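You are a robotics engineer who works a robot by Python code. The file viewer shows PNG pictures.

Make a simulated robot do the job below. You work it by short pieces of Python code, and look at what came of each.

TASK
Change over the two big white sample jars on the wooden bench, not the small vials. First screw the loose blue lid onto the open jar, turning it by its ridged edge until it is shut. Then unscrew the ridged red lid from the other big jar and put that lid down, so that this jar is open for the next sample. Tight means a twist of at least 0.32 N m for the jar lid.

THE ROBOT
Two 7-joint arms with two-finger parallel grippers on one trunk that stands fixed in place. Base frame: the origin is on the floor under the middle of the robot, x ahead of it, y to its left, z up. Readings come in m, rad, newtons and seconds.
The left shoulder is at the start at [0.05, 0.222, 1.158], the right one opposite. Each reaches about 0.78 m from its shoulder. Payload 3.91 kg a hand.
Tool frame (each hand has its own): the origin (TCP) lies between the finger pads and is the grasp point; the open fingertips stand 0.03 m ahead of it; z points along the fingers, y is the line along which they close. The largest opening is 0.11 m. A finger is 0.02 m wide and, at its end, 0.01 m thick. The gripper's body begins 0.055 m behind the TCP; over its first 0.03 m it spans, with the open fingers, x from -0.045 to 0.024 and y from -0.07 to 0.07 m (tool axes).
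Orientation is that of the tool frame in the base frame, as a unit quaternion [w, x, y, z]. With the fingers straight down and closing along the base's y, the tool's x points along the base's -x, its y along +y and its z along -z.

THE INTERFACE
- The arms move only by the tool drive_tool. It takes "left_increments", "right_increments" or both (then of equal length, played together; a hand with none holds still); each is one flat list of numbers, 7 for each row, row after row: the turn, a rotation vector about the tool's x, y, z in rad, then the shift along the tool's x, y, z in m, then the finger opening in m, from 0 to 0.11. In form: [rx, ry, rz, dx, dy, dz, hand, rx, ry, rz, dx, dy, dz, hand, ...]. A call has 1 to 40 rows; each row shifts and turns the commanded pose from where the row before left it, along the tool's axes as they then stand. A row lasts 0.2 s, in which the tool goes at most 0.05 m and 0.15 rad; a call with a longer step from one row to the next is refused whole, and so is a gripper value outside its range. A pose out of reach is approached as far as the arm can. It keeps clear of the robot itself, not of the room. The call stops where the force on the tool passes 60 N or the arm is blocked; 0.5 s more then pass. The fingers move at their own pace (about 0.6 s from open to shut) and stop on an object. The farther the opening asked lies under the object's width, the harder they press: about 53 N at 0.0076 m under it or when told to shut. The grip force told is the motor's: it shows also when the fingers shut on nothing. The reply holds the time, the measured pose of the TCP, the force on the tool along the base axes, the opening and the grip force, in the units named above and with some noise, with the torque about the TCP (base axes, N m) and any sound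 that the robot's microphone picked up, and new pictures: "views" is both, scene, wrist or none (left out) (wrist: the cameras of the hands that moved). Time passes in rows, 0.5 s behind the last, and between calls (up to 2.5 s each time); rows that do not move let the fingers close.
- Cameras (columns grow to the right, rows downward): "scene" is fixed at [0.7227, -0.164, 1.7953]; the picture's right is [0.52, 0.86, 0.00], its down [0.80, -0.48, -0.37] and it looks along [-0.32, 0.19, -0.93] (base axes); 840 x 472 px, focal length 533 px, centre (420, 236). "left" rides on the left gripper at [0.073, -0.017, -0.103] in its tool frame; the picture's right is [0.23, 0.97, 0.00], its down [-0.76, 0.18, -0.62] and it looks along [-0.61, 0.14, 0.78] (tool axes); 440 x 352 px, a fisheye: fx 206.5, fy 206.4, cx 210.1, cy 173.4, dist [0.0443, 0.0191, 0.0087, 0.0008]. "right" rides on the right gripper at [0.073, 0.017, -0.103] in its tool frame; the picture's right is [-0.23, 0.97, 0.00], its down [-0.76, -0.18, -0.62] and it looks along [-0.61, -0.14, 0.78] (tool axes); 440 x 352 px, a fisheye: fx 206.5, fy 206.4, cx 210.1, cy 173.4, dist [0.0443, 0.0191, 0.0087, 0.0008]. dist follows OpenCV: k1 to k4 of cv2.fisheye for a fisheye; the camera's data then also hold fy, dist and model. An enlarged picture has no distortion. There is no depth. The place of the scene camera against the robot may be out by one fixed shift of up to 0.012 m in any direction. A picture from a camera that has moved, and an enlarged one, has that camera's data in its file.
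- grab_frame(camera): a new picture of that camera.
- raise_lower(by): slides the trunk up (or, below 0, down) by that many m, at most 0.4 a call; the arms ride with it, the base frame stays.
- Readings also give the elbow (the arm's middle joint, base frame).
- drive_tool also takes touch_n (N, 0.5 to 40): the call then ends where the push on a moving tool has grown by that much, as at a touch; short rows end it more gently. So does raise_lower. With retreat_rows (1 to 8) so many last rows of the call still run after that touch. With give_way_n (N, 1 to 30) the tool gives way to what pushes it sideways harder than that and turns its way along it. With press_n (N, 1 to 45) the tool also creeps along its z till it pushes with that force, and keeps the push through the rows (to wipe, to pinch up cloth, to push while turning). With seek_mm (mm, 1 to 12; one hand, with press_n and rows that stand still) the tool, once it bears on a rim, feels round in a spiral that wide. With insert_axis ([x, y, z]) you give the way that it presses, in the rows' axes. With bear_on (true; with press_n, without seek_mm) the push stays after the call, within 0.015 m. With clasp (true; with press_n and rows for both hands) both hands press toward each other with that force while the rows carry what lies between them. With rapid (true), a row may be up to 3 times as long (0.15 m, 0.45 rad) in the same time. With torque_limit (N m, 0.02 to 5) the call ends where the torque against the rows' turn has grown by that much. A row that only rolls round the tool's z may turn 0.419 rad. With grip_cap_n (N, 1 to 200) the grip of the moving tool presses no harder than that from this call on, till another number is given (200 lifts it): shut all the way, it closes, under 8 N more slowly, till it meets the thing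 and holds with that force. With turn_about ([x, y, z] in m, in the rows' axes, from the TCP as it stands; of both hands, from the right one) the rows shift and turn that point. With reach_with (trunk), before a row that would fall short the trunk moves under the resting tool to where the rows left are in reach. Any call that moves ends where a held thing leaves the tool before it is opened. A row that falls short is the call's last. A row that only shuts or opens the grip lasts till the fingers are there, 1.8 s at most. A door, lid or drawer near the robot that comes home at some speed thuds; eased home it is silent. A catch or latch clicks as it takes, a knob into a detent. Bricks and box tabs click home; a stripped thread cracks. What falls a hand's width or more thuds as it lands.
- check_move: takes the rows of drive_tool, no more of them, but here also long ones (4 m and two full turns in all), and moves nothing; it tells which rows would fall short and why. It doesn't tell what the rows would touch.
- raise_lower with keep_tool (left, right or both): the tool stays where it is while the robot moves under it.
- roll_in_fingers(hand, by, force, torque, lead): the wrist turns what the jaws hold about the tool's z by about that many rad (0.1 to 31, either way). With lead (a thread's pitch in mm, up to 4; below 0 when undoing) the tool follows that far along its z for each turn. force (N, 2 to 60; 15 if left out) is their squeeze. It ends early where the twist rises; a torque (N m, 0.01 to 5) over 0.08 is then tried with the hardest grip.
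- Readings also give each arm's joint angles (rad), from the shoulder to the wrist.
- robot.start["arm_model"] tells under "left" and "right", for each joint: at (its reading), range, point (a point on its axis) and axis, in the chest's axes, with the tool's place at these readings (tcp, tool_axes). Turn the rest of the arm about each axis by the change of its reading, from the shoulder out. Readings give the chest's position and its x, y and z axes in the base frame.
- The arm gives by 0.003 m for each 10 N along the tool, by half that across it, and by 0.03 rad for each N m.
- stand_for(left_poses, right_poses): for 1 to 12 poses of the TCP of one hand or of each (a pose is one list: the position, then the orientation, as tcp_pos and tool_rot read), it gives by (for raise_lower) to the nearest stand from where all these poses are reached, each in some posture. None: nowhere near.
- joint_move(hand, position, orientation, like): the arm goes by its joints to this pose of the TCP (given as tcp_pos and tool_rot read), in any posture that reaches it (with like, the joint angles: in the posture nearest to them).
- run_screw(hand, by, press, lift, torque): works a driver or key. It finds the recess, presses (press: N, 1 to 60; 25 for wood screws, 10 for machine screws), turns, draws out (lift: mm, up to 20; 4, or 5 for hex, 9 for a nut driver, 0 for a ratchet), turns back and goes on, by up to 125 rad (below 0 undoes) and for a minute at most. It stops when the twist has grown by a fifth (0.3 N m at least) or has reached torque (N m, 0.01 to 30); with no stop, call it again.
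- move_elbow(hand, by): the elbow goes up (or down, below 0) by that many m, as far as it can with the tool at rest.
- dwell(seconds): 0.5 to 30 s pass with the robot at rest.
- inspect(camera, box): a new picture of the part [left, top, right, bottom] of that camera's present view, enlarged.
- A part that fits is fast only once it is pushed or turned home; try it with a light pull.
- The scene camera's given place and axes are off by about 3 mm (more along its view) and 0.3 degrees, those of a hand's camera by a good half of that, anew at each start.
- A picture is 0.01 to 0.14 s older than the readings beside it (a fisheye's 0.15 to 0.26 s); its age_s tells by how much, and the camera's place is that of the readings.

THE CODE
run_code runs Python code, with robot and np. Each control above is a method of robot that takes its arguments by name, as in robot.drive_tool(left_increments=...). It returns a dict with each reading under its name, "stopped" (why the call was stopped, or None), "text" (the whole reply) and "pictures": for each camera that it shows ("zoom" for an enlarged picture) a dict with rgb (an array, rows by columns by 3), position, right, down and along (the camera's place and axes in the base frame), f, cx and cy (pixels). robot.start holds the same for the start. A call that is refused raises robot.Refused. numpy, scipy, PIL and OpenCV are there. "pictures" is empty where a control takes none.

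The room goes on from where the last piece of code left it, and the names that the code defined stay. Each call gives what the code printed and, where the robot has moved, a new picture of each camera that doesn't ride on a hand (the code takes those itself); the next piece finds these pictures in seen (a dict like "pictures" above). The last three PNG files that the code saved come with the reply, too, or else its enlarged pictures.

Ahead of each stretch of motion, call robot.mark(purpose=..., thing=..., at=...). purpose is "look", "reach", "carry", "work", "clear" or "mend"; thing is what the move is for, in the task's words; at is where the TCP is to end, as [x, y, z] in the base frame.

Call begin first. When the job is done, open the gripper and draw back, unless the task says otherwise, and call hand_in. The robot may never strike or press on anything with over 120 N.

Request:
begin()

```text
The code runs in /workdir/runs/start0.
clock: 0.0
left_tcp_pos: [0.2602, 0.1021, 1.1944]
left_tool_rot: [0.0, -0.002, 1.0, -0.001]
left_contact_force: [-0.7, 0.0, -0.1]
left_ft_torque: [-0.01, -0.01, 0.0]
left_width: 0.1102
left_grip_force: 0.1
left_joint angles: [2.25, 0.632, -1.415, 2.077, -0.81, 1.751, -1.576]
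left_elbow: [0.2449, 0.3832, 1.3167]
right_tcp_pos: [0.3148, -0.132, 1.1693]
right_tool_rot: [0.0, 0.0, 1.0, 0.001]
right_contact_force: [-0.9, 0.1, 0.1]
right_ft_torque: [-0.02, 0.01, 0.0]
right_width: 0.1099
right_grip_force: 0.0
right_joint angles: [1.878, 0.668, -1.173, 2.021, -1.059, 1.965, -1.632]
right_elbow: [0.2813, -0.3931, 1.2387]
trunk travel left (down, up): [-0.4, 0.082]
chest position: [0.0009, 0.0003, 1.1576]
chest axes: [[1.0, 0.0004, 0.0], [-0.0004, 1.0, 0.0], [0.0, 0.0, 1.0]]
at 0 s; pictures: scene
```

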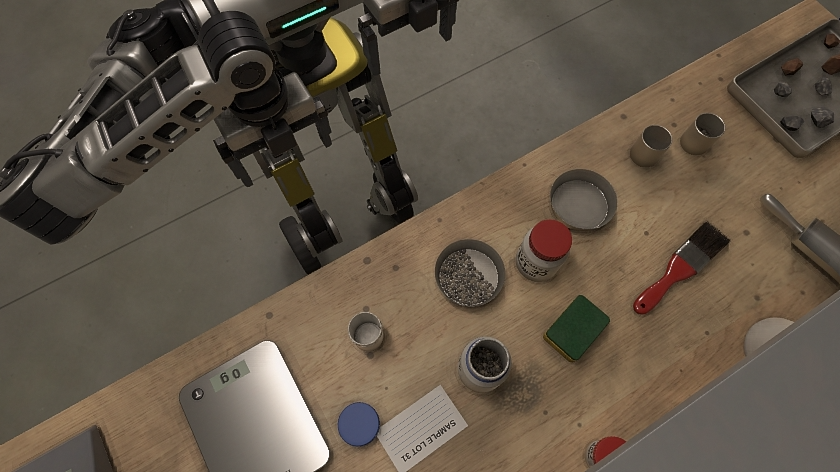

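```python
print(robot.start.keys())
print({k:v for k,v in robot.start.items() if k not in ('pictures','text')})
from PIL import Image
sc=robot.start['pictures']['scene']
print({k:v for k,v in sc.items() if k!='rgb'})
a=robot.inspect(camera='scene',box=[420,300,560,420])
b=robot.inspect(camera='scene',box=[490,190,610,300])
c=robot.inspect(camera='scene',box=[310,380,430,470])
for n,r in zip('abc',(a,b,c)):
    z=r['pictures']['zoom']; Image.fromarray(z['rgb']).save(n+'.png'); print({k:v for k,v in z.items() if k!='rgb'},z['rgb'].shape)
```

```text
dict_keys(['stopped', 'text', 'clock', 'left_tcp_pos', 'left_tool_rot', 'left_contact_force', 'left_ft_torque', 'left_width', 'left_grip_force', 'left_joint angles', 'left_elbow', 'right_tcp_pos', 'right_tool_rot', 'right_contact_force', 'right_ft_torque', 'right_width', 'right_grip_force', 'right_joint angles', 'right_elbow', 'trunk travel left (down, up)', 'chest position', 'chest axes', 'pictures', 'arm_model'])
{'stopped': None, 'clock': 0.0, 'left_tcp_pos': [0.2602, 0.1021, 1.1944], 'left_tool_rot': [0.0, -0.002, 1.0, -0.001], 'left_contact_force': [-0.7, 0.0, -0.1], 'left_ft_torque': [-0.01, -0.01, 0.0], 'left_width': 0.1102, 'left_grip_force': 0.1, 'left_joint angles': [2.25, 0.632, -1.415, 2.077, -0.81, 1.751, -1.576], 'left_elbow': [0.2449, 0.3832, 1.3167], 'right_tcp_pos': [0.3148, -0.132, 1.1693], 'right_tool_rot': [0.0, 0.0, 1.0, 0.001], 'right_contact_force': [-0.9, 0.1, 0.1], 'right_ft_torque': [-0.02, 0.01, 0.0], 'right_width': 0.1099, 'right_grip_force': 0.0, 'right_joint angles': [1.878, 0.668, -1.173, 2.021, -1.059, 1.965, -1.632], 'right_elbow': [0.2813, -0.3931, 1.2387], 'trunk travel left (down, up)': [-0.4, 0.082], 'chest position': [0.0009, 0.0003, 1.1576], 'chest axes': [[1.0, 0.0004, 0.0], [-0.0004, 1.0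, 0.0], [0.0, 0.0, 1.0]], 'arm_model': {'left': {'at': [2.24938, 0.63198, -1.41529, 2.07694, -0.80948, 1.75004, -1.57638], 'range': [[-1.15192, 2.96706], [-0.40143, 2.56563], [-2.56563, 2.56563], [0.03491, 2.51327], [-2.86234, 2.86234], [-2.00713, 2.00713], [-3.00197, 3.00197]], 'point': [[0.05, 0.1578, 0.0], [0.05, 0.2222, 0.0], [0.1061, 0.275, 0.0452], [0.2441, 0.3821, 0.1605], [0.2592, 0.294, 0.1907], [0.2608, 0.1014, 0.226], [0.2608, 0.1013, 0.171]], 'axis': [[0.0, -1.0, 0.0], [-0.6277, 0.0, 0.7785], [-0.6282, -0.5907, -0.5065], [0.6913, -0.125, -0.7117], [-0.0078, 0.9836, -0.1803], [1.0, 0.008, 0.0006], [-0.0006, 0.0021, 1.0]], 'slides': [False, False, False, False, False, False, False], 'tcp': [0.2609, 0.101, 0.036], 'tool_axes': [[-1.0, -0.0023, -0.0006], [-0.0023, 1.0, -0.0021], [0.0006, -0.0021, -1.0]]}, 'right': {'at': [1.8785, 0.66864, -1.17234, 2.02092, -1.05924, 1.96489, -1.63188], 'range': [[-1.15192, 2.96706], [-0.40143, 2.56563], [-2.56563, 2.56563], [0.03491, 2.51327], [-2.86234, 2.86234], [-2.00713, 2.00713], [-3.00197, 3.00197]], 'point': [[0.05, -0.1578, 0.0], [0.05, -0.2222, 0.0], [0.1168, -0.2776, 0.0212], [0.2811, -0.3923, 0.0816], [0.3037, -0.3123, 0.1261], [0.3153, -0.1319, 0.2016], [0.3152, -0.1318, 0.1466]], 'axis': [[0.0, -1.0, 0.0], [0.3029, 0.0, -0.953], [0.7478, -0.6199, 0.2377], [-0.5084, -0.3045, 0.8055], [0.0591, 0.9209, 0.3854], [-0.998, 0.0633, 0.0018], [-0.0017, 0.0016, -1.0]], 'slides': [False, False, False, False, False, False, False], 'tcp': [0.315, -0.1316, 0.0116], 'tool_axes': [[-1.0, 0.0023, 0.0017], [0.0023, 1.0, 0.0016], [-0.0017, 0.0016, -1.0]]}}}
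{'position': array([ 0.7227, -0.164 ,  1.7953]), 'right': array([0.5153, 0.857 , 0.    ]), 'down': array([ 0.7961, -0.4787, -0.3702]), 'along': array([-0.3173,  0.1908, -0.929 ]), 'f': 532.9, 'cx': 420.0, 'cy': 236.0, 'age_s': 0.112}
{'position': array([ 0.7227, -0.164 ,  1.7953]), 'right': array([0.5153, 0.857 , 0.    ]), 'down': array([ 0.7961, -0.4787, -0.3702]), 'along': array([-0.3173,  0.1908, -0.929 ]), 'f': 2096.2, 'cx': 144.7, 'cy': -251.7, 'age_s': 0.112} (472, 840, 3)
{'position': array([ 0.7227, -0.164 ,  1.7953]), 'right': array([0.5153, 0.857 , 0.    ]), 'down': array([ 0.7961, -0.4787, -0.3702]), 'along': array([-0.3173,  0.1908, -0.929 ]), 'f': 2286.7, 'cx': -137.8, 'cy': 197.4, 'age_s': 0.112} (472, 840, 3)
{'position': array([ 0.7227, -0.164 ,  1.7953]), 'right': array([0.5153, 0.857 , 0.    ]), 'down': array([ 0.7961, -0.4787, -0.3702]), 'along': array([-0.3173,  0.1908, -0.929 ]), 'f': 2794.9, 'cx': 682.2, 'cy': -755.2, 'age_s': 0.112} (472, 840, 3)
at 0 s; pictures: a.png, b.png, c.png
```

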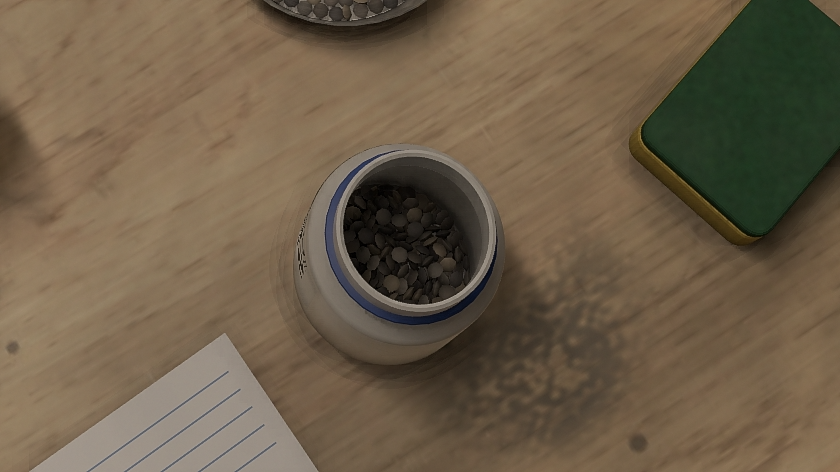

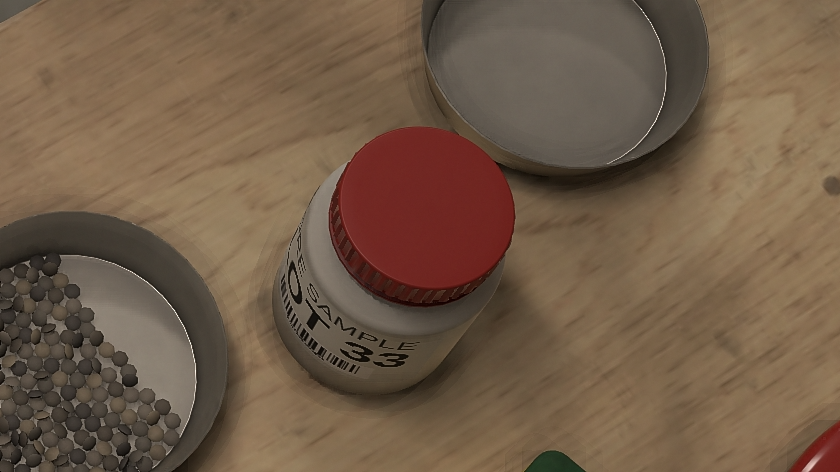

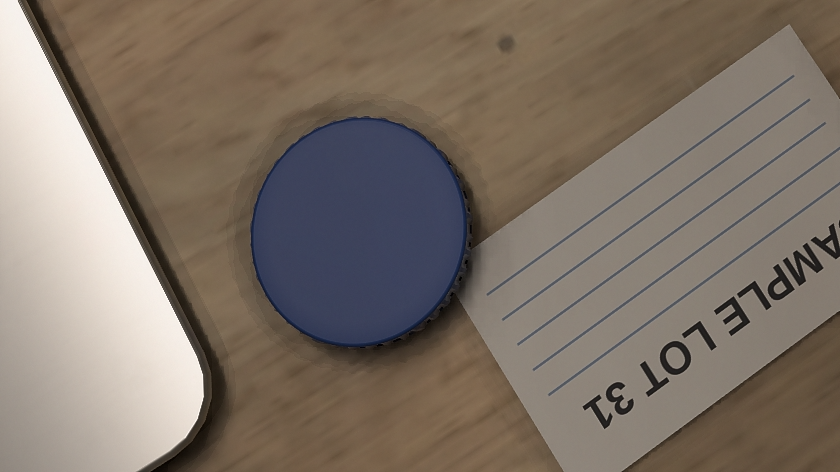

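```python
za,zb,zc=[r['pictures']['zoom'] for r in (a,b,c)]
L0=robot.grab_frame(camera='left')['pictures']['left']
R0=robot.grab_frame(camera='right')['pictures']['right']
for n,z in (('L0',L0),('R0',R0)):
    Image.fromarray(z['rgb']).resize((880,704),Image.LANCZOS).save(n+'.png'); print({k:v for k,v in z.items() if k!='rgb'})
Image.fromarray(sc['rgb']).resize((1680,944),Image.LANCZOS).save('S0.png')
```

```text
{'position': array([0.1881, 0.0843, 1.2976]), 'right': array([-0.2289,  0.9734, -0.0042]), 'down': array([0.7615, 0.1817, 0.6221]), 'along': array([ 0.6064,  0.1392, -0.7829]), 'f': 206.5, 'cx': 210.1, 'cy': 173.4, 'fy': 206.4, 'dist': array([0.0443, 0.0191, 0.0087, 0.0008]), 'model': 'fisheye', 'age_s': 0.19}
{'position': array([ 0.2433, -0.1152,  1.2735]), 'right': array([2.303e-01, 9.731e-01, 4.000e-04]), 'down': array([ 0.7624, -0.1807,  0.6214]), 'along': array([ 0.6047, -0.1428, -0.7835]), 'f': 206.5, 'cx': 210.1, 'cy': 173.4, 'fy': 206.4, 'dist': array([0.0443, 0.0191, 0.0087, 0.0008]), 'model': 'fisheye', 'age_s': 0.233}
at 0 s; pictures: L0.png, R0.png, S0.png
```

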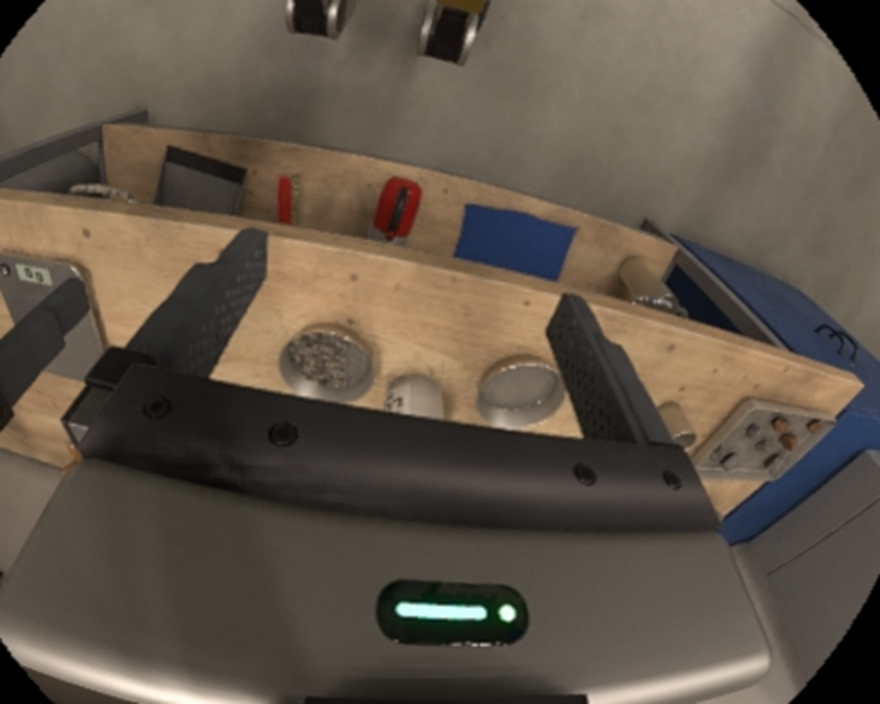

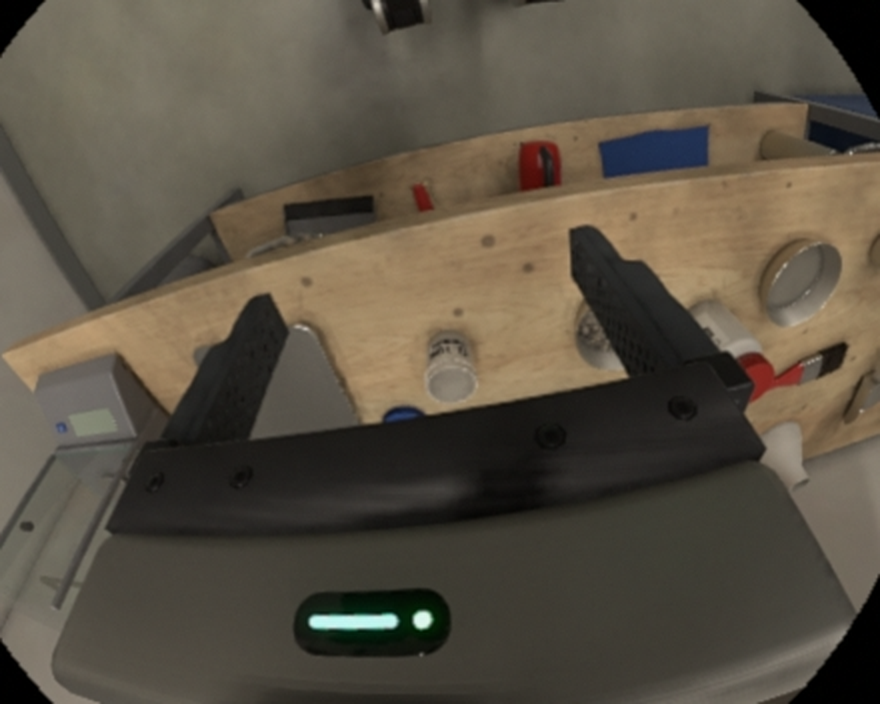

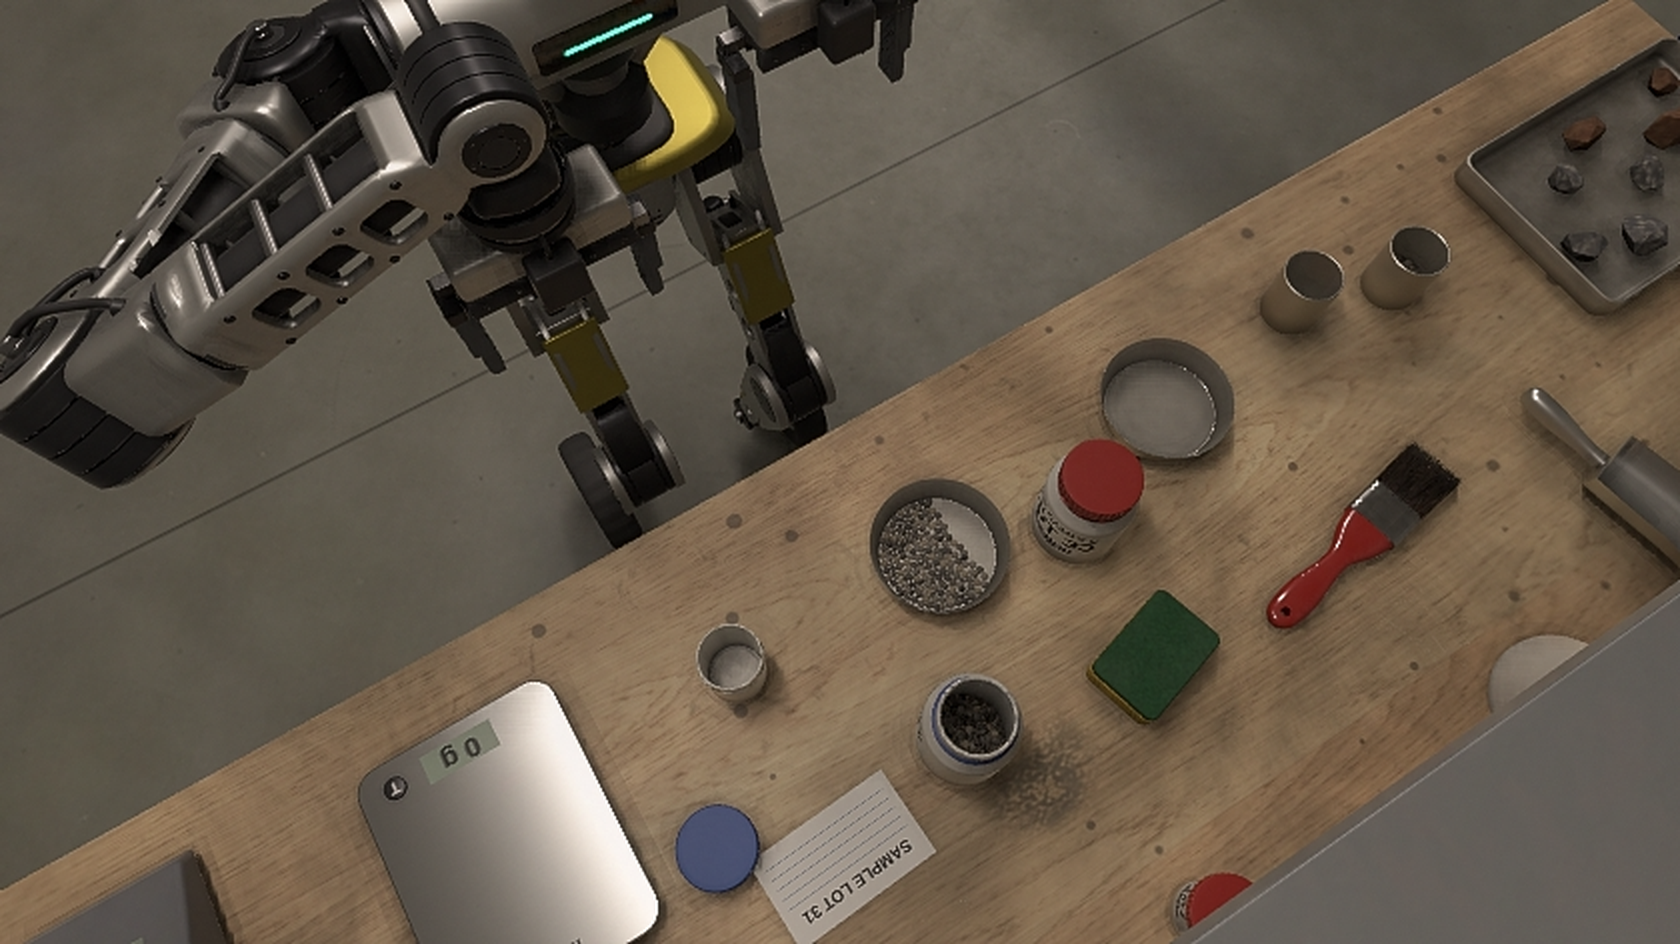

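```python
import cv2
from scipy.spatial.transform import Rotation as Rot
from scipy.optimize import least_squares
def ray(c,u,v):
    if c.get('model')=='fisheye':
        x=(u-c['cx'])/c['f']; y=(v-c['cy'])/c['fy']; rd=np.hypot(x,y); k=c['dist']; th=rd
        for _ in range(30):
            th=rd/(1+k[0]*th**2+k[1]*th**4+k[2]*th**6+k[3]*th**8)
        s=np.sin(th)/max(rd,1e-9)
        d=c['right']*x*s+c['down']*y*s+c['along']*np.cos(th)
    else:
        d=c['right']*(u-c['cx'])/c['f']+c['down']*(v-c['cy'])/c['f']+c['along']
    return np.array(c['position'],float),d/np.linalg.norm(d)
def proj(c,P):
    P=np.atleast_2d(P)-c['position']
    X=P@c['right'];Y=P@c['down'];Z=P@c['along']
    if c.get('model')=='fisheye':
        r=np.hypot(X,Y); th=np.arctan2(r,Z);k=c['dist']
        rd=th*(1+k[0]*th**2+k[1]*th**4+k[2]*th**6+k[3]*th**8)
        return np.c_[c['cx']+c['f']*rd*X/r,c['cy']+c['fy']*rd*Y/r]
    return np.c_[c['cx']+c['f']*X/Z,c['cy']+c['f']*Y/Z]
def tri(rs):
    A=np.zeros((3,3));B=np.zeros(3)
    for o,d in rs:
        M=np.eye(3)-np.outer(d,d);A+=M;B+=M@o
    P=np.linalg.solve(A,B)
    return P,[round(float(np.linalg.norm(np.cross(P-o,d))),4) for o,d in rs]
def onz(c,u,v,z):
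    o,d=ray(c,u,v); return o+d*(z-o[2])/d[2]
h=lambda p:((p[0]+.5)/2-.5,(p[1]+.5)/2-.5)
for s,r_,l in [((734,521),(488,241),None),((791,536),(528,267),None),((732,617),(458,312),None),((539,631),(306,282),(87,233)),((879,440),(633,216),(354,277)),((1048,329),None,(527,302))]:
    rs=[ray(sc,*h(s))]
    if r_: rs.append(ray(R0,*h(r_)))
    if l: rs.append(ray(L0,*h(l)))
    print(tri(rs))
zs=[]
for cam,box in (('right',[270,100,440,240]),('right',[140,140,290,240]),('left',[120,130,300,240])):
    z=robot.inspect(camera=cam,box=box)['pictures']['zoom']; zs.append(z)
for i,z in enumerate(zs): Image.fromarray(z['rgb']).save(f'z{i}.png'); print({k:v for k,v in z.items() if k!='rgb'},z['rgb'].shape)
```

```text
(array([ 0.41198879, -0.08767661,  0.91156862]), [0.0016, 0.0016])
(array([ 0.4492015 , -0.05165076,  0.90946419]), [0.0017, 0.0017])
(array([ 0.48610556, -0.13059344,  0.91095813]), [0.0015, 0.0015])
(array([ 0.41306253, -0.27470391,  0.90864603]), [0.0009, 0.002, 0.002])
(array([0.41187599, 0.06159008, 0.90928876]), [0.0026, 0.0027, 0.0002])
(array([0.39716118, 0.25709783, 0.91151319]), [0.0029, 0.0029])
{'position': array([ 0.2433, -0.1152,  1.2735]), 'right': array([2.303e-01, 9.731e-01, 4.000e-04]), 'down': array([ 0.7624, -0.1807,  0.6214]), 'along': array([ 0.6047, -0.1428, -0.7835]), 'f': 303.6, 'cx': -90.5, 'cy': 228.3, 'age_s': 0.233} (440, 440, 3)
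{'position': array([ 0.2433, -0.1152,  1.2735]), 'right': array([2.303e-01, 9.731e-01, 4.000e-04]), 'down': array([ 0.7624, -0.1807,  0.6214]), 'along': array([ 0.6047, -0.1428, -0.7835]), 'f': 564.5, 'cx': 204.3, 'cy': 169.6, 'age_s': 0.233} (440, 440, 3)
{'position': array([0.1881, 0.0843, 1.2976]), 'right': array([-0.2289,  0.9734, -0.0042]), 'down': array([0.7615, 0.1817, 0.6221]), 'along': array([ 0.6064,  0.1392, -0.7829]), 'f': 462.2, 'cx': 220.1, 'cy': 190.5, 'age_s': 0.19} (440, 440, 3)
at 0 s; pictures: z0.png, z1.png, z2.png
```

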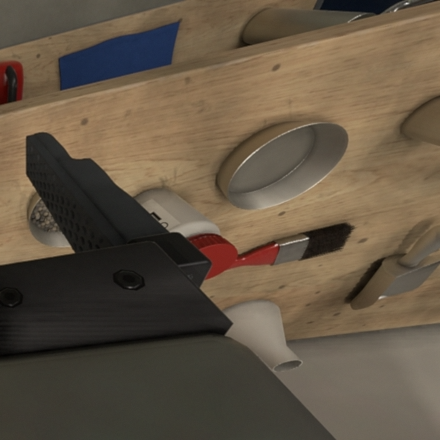

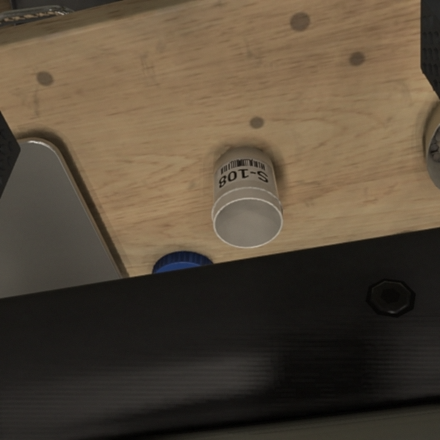

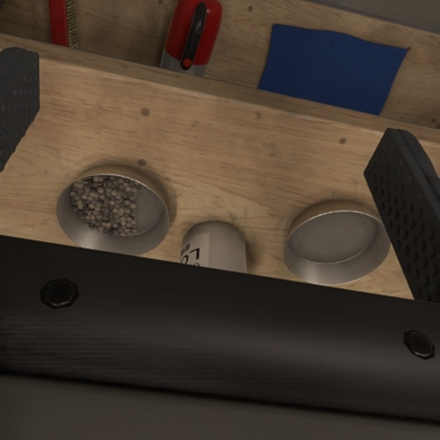

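```python
def fitc(P):
    P=np.array(P)[:,:2]
    A=np.c_[2*P,np.ones(len(P))]; s=np.linalg.lstsq(A,(P**2).sum(1),rcond=None)[0]
    r=np.sqrt(s[2]+s[0]**2+s[1]**2)
    return s[:2].round(4),round(r,4),round(float(np.std(np.linalg.norm(P-s[:2],axis=1))),5)
za=robot.inspect(camera='scene',box=[446,326,526,406])['pictures']['zoom']
zb=robot.inspect(camera='scene',box=[504,210,584,290])['pictures']['zoom']
zc=robot.inspect(camera='scene',box=[320,384,400,464])['pictures']['zoom']
for n,z in zip('abc',(za,zb,zc)):
    im=Image.fromarray(z['rgb']); print(im.size,z['f'],z['cx'],z['cy'])
    x=np.clip(z['rgb'].astype(float)*1.6,0,255).astype(np.uint8)
    Image.fromarray(x).resize((1680,944),Image.LANCZOS).save(n+'.png')
```

```text
(840, 472) 3144.3 30.6 -531.0
(840, 472) 3144.3 -311.6 153.4
(840, 472) 3144.3 774.0 -873.2
at 0 s; pictures: a.png, b.png, c.png
```

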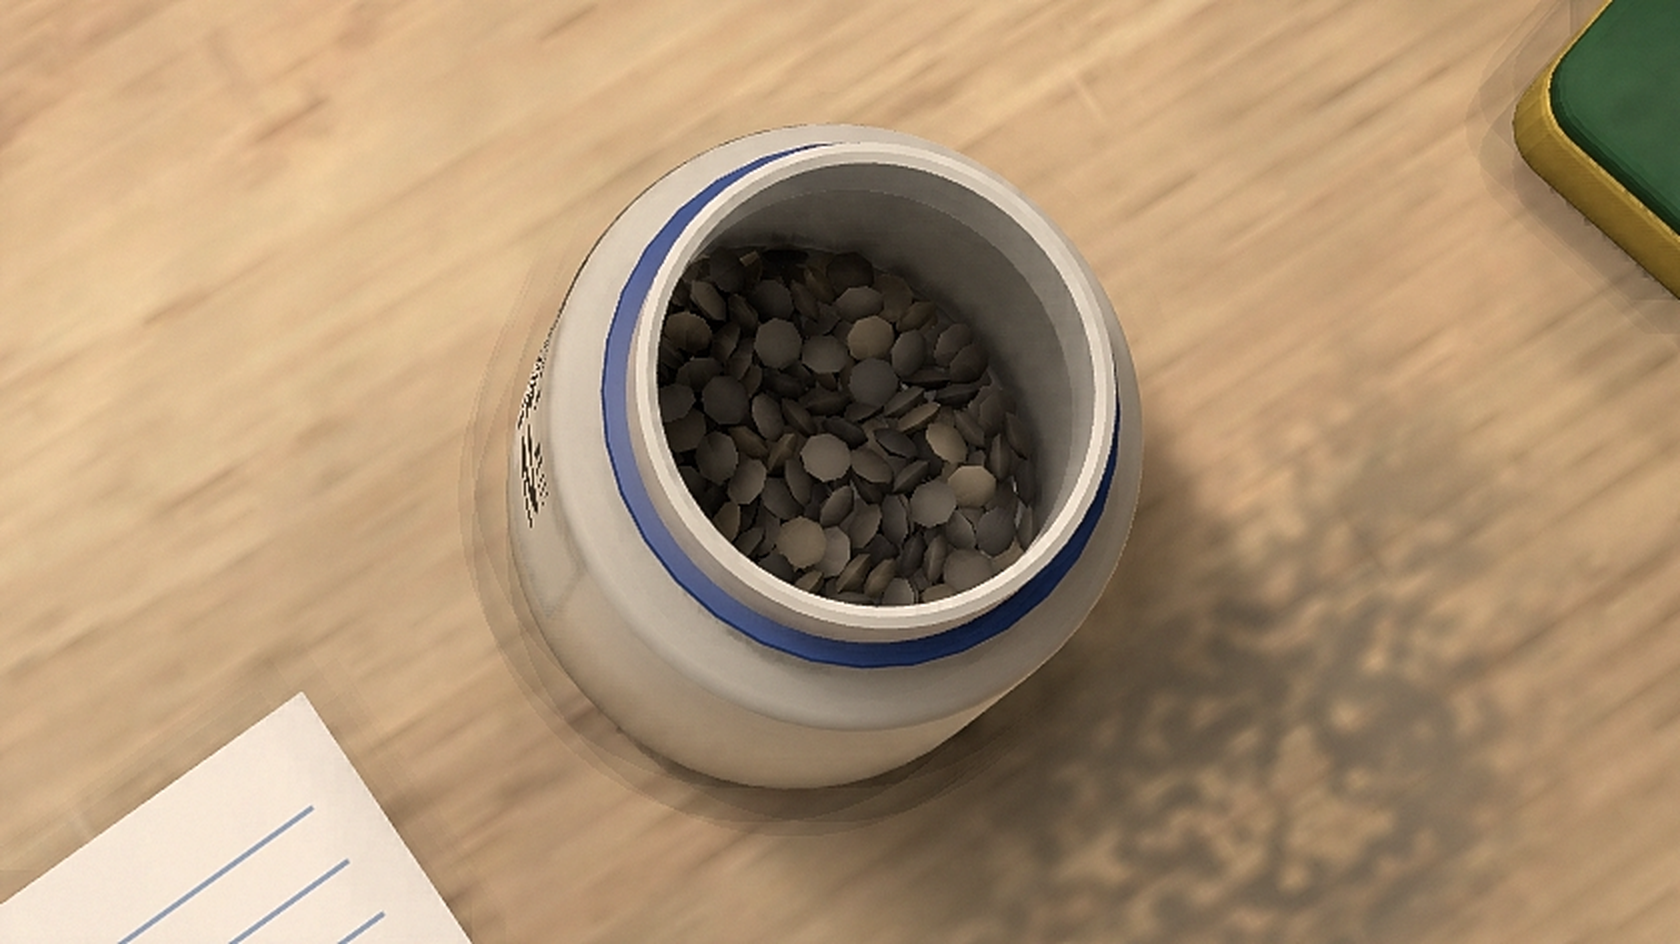

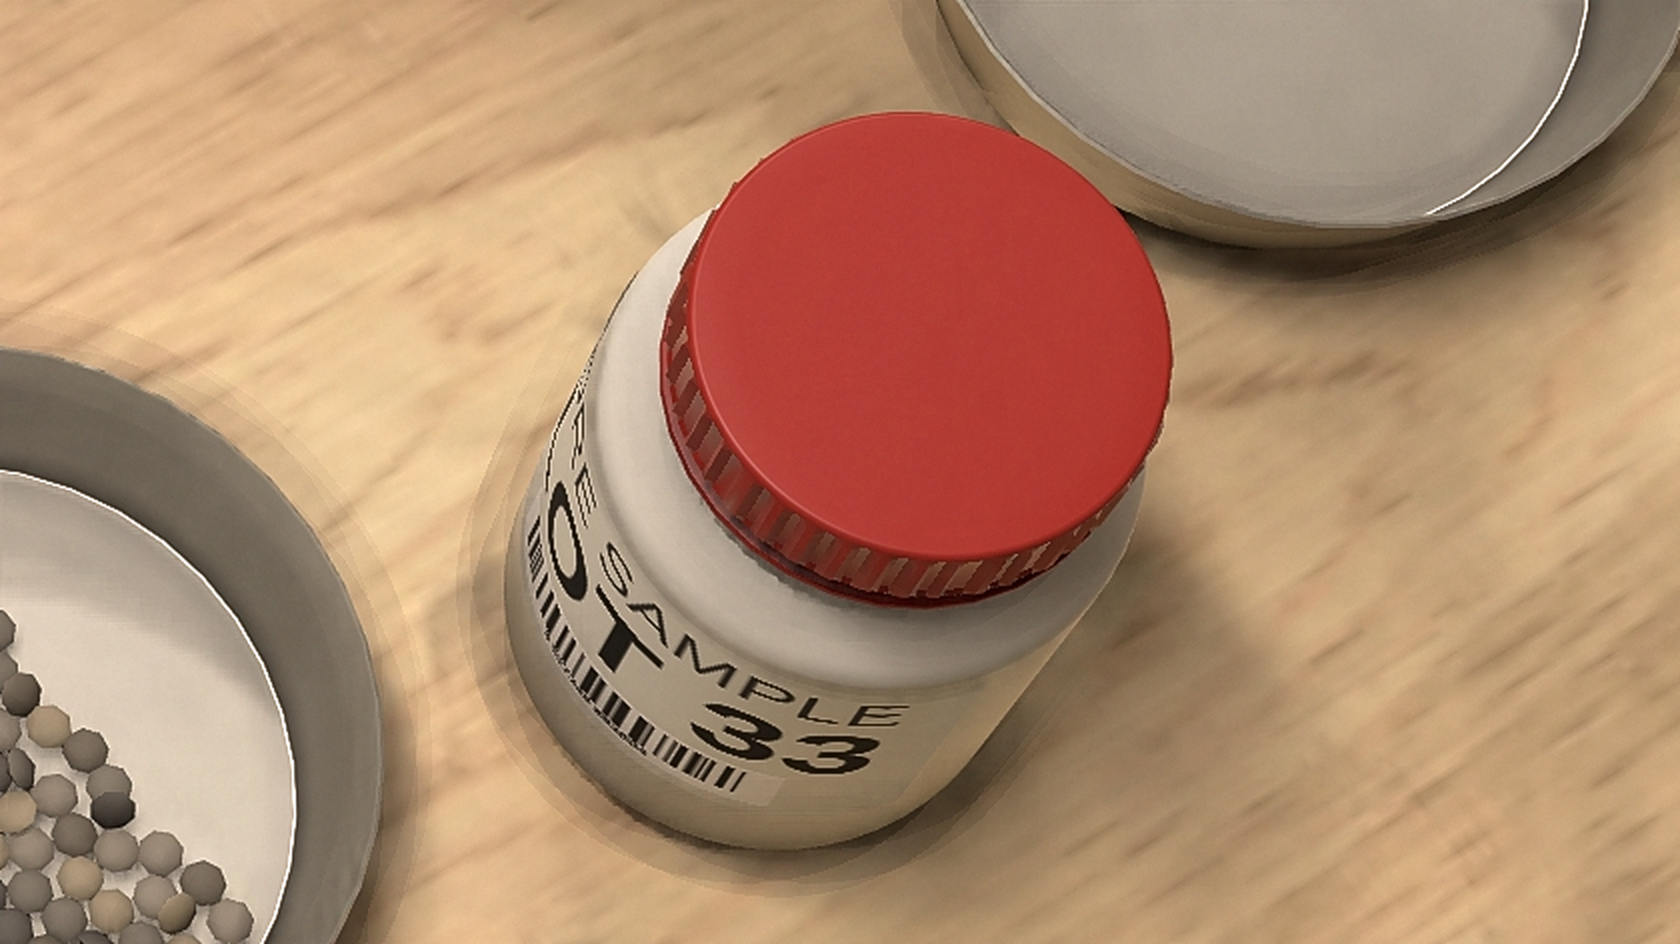

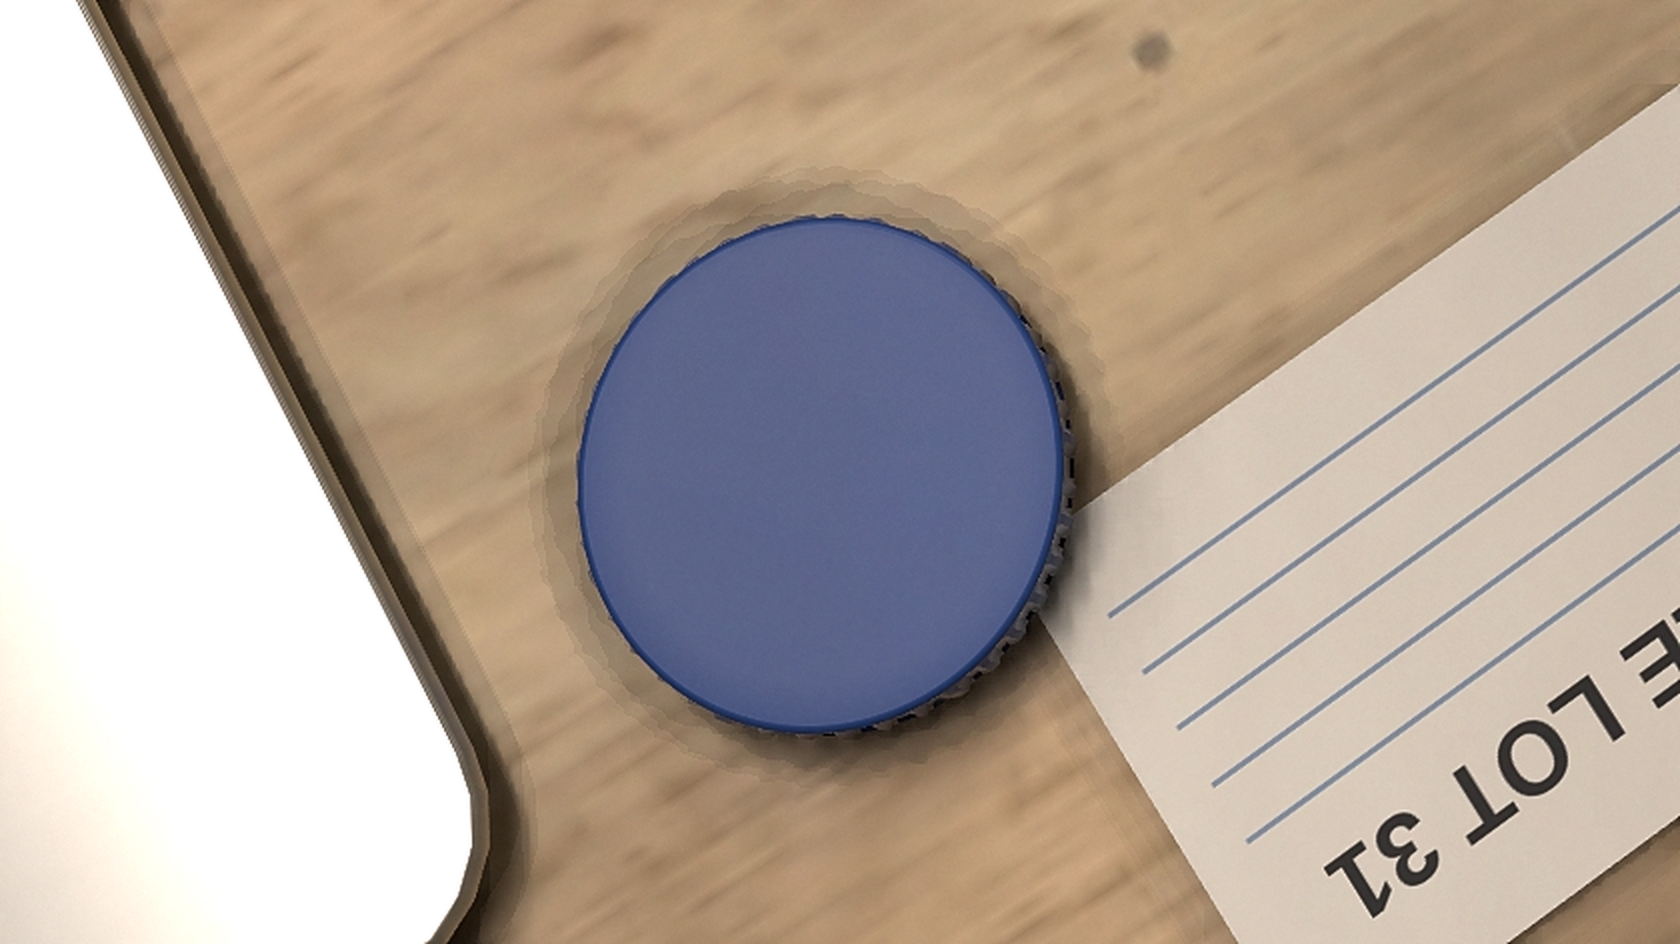

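```python
def fz(c,pts,z): return fitc([onz(c,*h(p),z) for p in pts])
blue=[(830,217),(580,490),(1063,455),(812,734),(650,302),(990,284),(984,668),(642,658)]
for z in (.92,.925,.93): print('blue',z,fz(zc,blue,z))
redtop=[(910,112),(688,310),(1171,360),(950,558),(1100,193),(758,170),(760,478),(1110,505)]
for z in (1.0,1.01,1.02,1.03,1.04): print('red',z,fz(zb,redtop,z))
redbot=[(504,590),(530,690),(600,782),(690,835),(790,851),(880,830),(935,797),(518,510)]
for z in (.91,.915): print('redbot',z,fz(zb,redbot,z))
inner=[(868,163),(656,360),(1095,400),(885,605),(722,218),(1025,222),(1030,548),(720,533)]
outer=[(868,142),(636,370),(1113,400),(885,628),(1050,556)]
for z in (1.0,1.01,1.02,1.03): print('open',z,fz(za,inner,z),fz(za,outer,z))
obot=[(506,490),(530,608),(600,710),(700,770),(805,788),(900,767),(950,738)]
for z in (.91,.915): print('obot',z,fz(za,obot,z))
osh=[(830,124),(1143,440),(1040,192),(680,166),(1110,582),(1120,318),(600,240)]
for z in (.98,.99,1.0): print('osh',z,fz(za,osh,z))
ring=[(602,390),(630,510),(720,620),(860,667),(1000,632),(1090,540),(640,255),(730,175)]
for z in (.99,1.0,1.01): print('ring',z,fz(za,ring,z))
for n,p,z in (('vial',(731,660),.97),('sieve',(940,547),.94),('pan',(1167,398),.94),('sponge',(1156,655),.94),('cup1',(1313,276),.98),('cup2',(1419,251),.98),('scaleNE',(550,688),.93),('scaleSE',(660,915),.93),('edge',(640,540),.91),('edge2',(1400,128),.91),('brush',(1280,612),.92),('brushtip',(1440,465),.92),('rvial',(1218,900),.97)):
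    print(n,onz(sc,*h(p),z).round(3))
for p in ((1175,944),(1680,590)):
    for z in (.91,1.2,1.4,1.5,1.6): print('cab',onz(sc,*h(p),z).round(3))
```

```text
blue 0.92 (array([ 0.6435, -0.2277]), np.float64(0.032), 0.00025)
blue 0.925 (array([ 0.644 , -0.2273]), np.float64(0.0318), 0.00025)
blue 0.93 (array([ 0.6444, -0.2269]), np.float64(0.0316), 0.00025)
red 1.0 (array([0.5631, 0.1783]), np.float64(0.0326), 0.00025)
red 1.01 (array([0.5652, 0.174 ]), np.float64(0.0322), 0.00024)
red 1.02 (array([0.5672, 0.1697]), np.float64(0.0318), 0.00024)
red 1.03 (array([0.5692, 0.1654]), np.float64(0.0314), 0.00024)
red 1.04 (array([0.5712, 0.1611]), np.float64(0.031), 0.00023)
redbot 0.91 (array([0.5671, 0.1697]), np.float64(0.038), 0.00017)
redbot 0.915 (array([0.568 , 0.1678]), np.float64(0.0378), 0.00017)
open 1.0 (array([ 0.6693, -0.0134]), np.float64(0.0274), 0.00021) (array([ 0.6693, -0.0136]), np.float64(0.0298), 0.0001)
open 1.01 (array([ 0.67  , -0.0152]), np.float64(0.027), 0.0002) (array([ 0.67  , -0.0155]), np.float64(0.0294), 9e-05)
open 1.02 (array([ 0.6706, -0.0171]), np.float64(0.0267), 0.0002) (array([ 0.6706, -0.0174]), np.float64(0.029), 9e-05)
open 1.03 (array([ 0.6713, -0.019 ]), np.float64(0.0263), 0.0002) (array([ 0.6713, -0.0193]), np.float64(0.0287), 9e-05)
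obot 0.91 (array([ 0.6703, -0.0164]), np.float64(0.0382), 6e-05)
obot 0.915 (array([ 0.6706, -0.0172]), np.float64(0.038), 6e-05)
osh 0.98 (array([ 0.67  , -0.0153]), np.float64(0.038), 0.00043)
osh 0.99 (array([ 0.6706, -0.0171]), np.float64(0.0375), 0.00043)
osh 1.0 (array([ 0.6713, -0.0189]), np.float64(0.037), 0.00042)
ring 0.99 (array([ 0.6698, -0.0146]), np.float64(0.0326), 0.00014)
ring 1.0 (array([ 0.6705, -0.0165]), np.float64(0.0322), 0.00014)
ring 1.01 (array([ 0.6712, -0.0183]), np.float64(0.0318), 0.00014)
vial [ 0.532 -0.149  0.97 ]
sieve [0.531 0.049 0.94 ]
pan [0.519 0.297 0.94 ]
sponge [0.698 0.148 0.94 ]
cup1 [0.5  0.46 0.98]
cup2 [0.528 0.559 0.98 ]
scaleNE [ 0.467 -0.284  0.93 ]
scaleSE [ 0.664 -0.286  0.93 ]
edge [ 0.385 -0.165  0.91 ]
edge2 [0.39  0.706 0.91 ]
brush [0.722 0.267 0.92 ]
brushtip [0.691 0.475 0.92 ]
rvial [0.864 0.068 0.97 ]
cab [0.882 0.037 0.91 ]
cab [ 0.83  -0.029  1.2  ]
cab [ 0.794 -0.074  1.4  ]
cab [ 0.776 -0.097  1.5  ]
cab [ 0.758 -0.12   1.6  ]
cab [0.884 0.578 0.91 ]
cab [0.831 0.335 1.2  ]
cab [0.795 0.167 1.4  ]
cab [0.776 0.084 1.5  ]
cab [ 0.758 -0.     1.6  ]
at 0 s; pictures: none, as the robot has not moved
```

```python
def Rq(q): return Rot.from_quat([q[1],q[2],q[3],q[0]])
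def qR(R):
    q=R.as_quat(); return [float(q[3]),float(q[0]),float(q[1]),float(q[2])]
DOWN=Rq([0,0,1,0])
def ori(az=0,lean=0,roll=0):
    # lean: fingers lean from straight down toward azimuth az (deg); roll about tool z
    return Rot.from_euler('z',az,degrees=True)*Rot.from_euler('y',-lean,degrees=True)*DOWN*Rot.from_euler('z',roll,degrees=True)
print(ori(0,90).as_matrix().round(2))
def pose(p,R): return [float(x) for x in p]+qR(R)
for name,hand,p,R in [('lid','right',(0.644,-0.227,0.942),ori()),('lid10','right',(0.644,-0.227,0.942),ori(0,10)),('lid20','right',(0.644,-0.227,0.942),ori(0,20)),
   ('open','right',(0.670,-0.017,1.04),ori()),('open10','right',(0.670,-0.017,1.04),ori(18,10)),('open20','right',(0.670,-0.017,1.04),ori(18,20)),
   ('redL','left',(0.567,0.17,1.04),ori()),('redR','right',(0.567,0.17,1.04),ori()),
   ('holdopen','left',(0.670,-0.017,0.96),ori(-20,70))]:
    r=robot.stand_for(**{hand+'_poses':[pose(p,R)]}); print(name,r['text'])
```

```text
[[-0.  0.  1.]
 [ 0.  1.  0.]
 [-1.  0. -0.]]
lid by: None
lid10 by: None
lid20 by: 0.0
open by: None
open10 by: None
open20 by: None
redL by: 0.0
redR by: None
holdopen by: -0.1
at 0 s; pictures: scene
```

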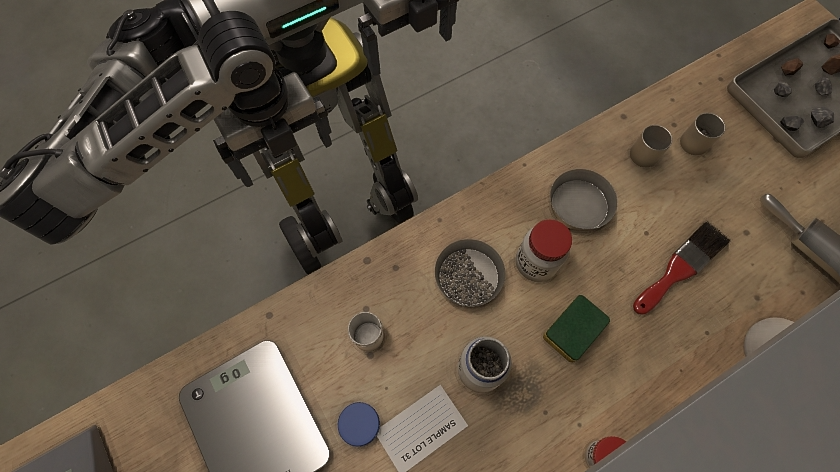

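```python
zg=robot.inspect(camera='scene',box=[190,20,370,200])['pictures']['zoom']
zg2=robot.inspect(camera='scene',box=[330,0,500,100])['pictures']['zoom']
zsv=robot.inspect(camera='scene',box=[430,232,512,314])['pictures']['zoom']
for n,z in zip('abc',(zg,zg2,zsv)):
    x=(255*(z['rgb']/255.)**0.6).astype(np.uint8)
    Image.fromarray(x).resize((1680,944),Image.LANCZOS).save(n+'.png')
```

```text
at 0 s; pictures: a.png, b.png, c.png
```

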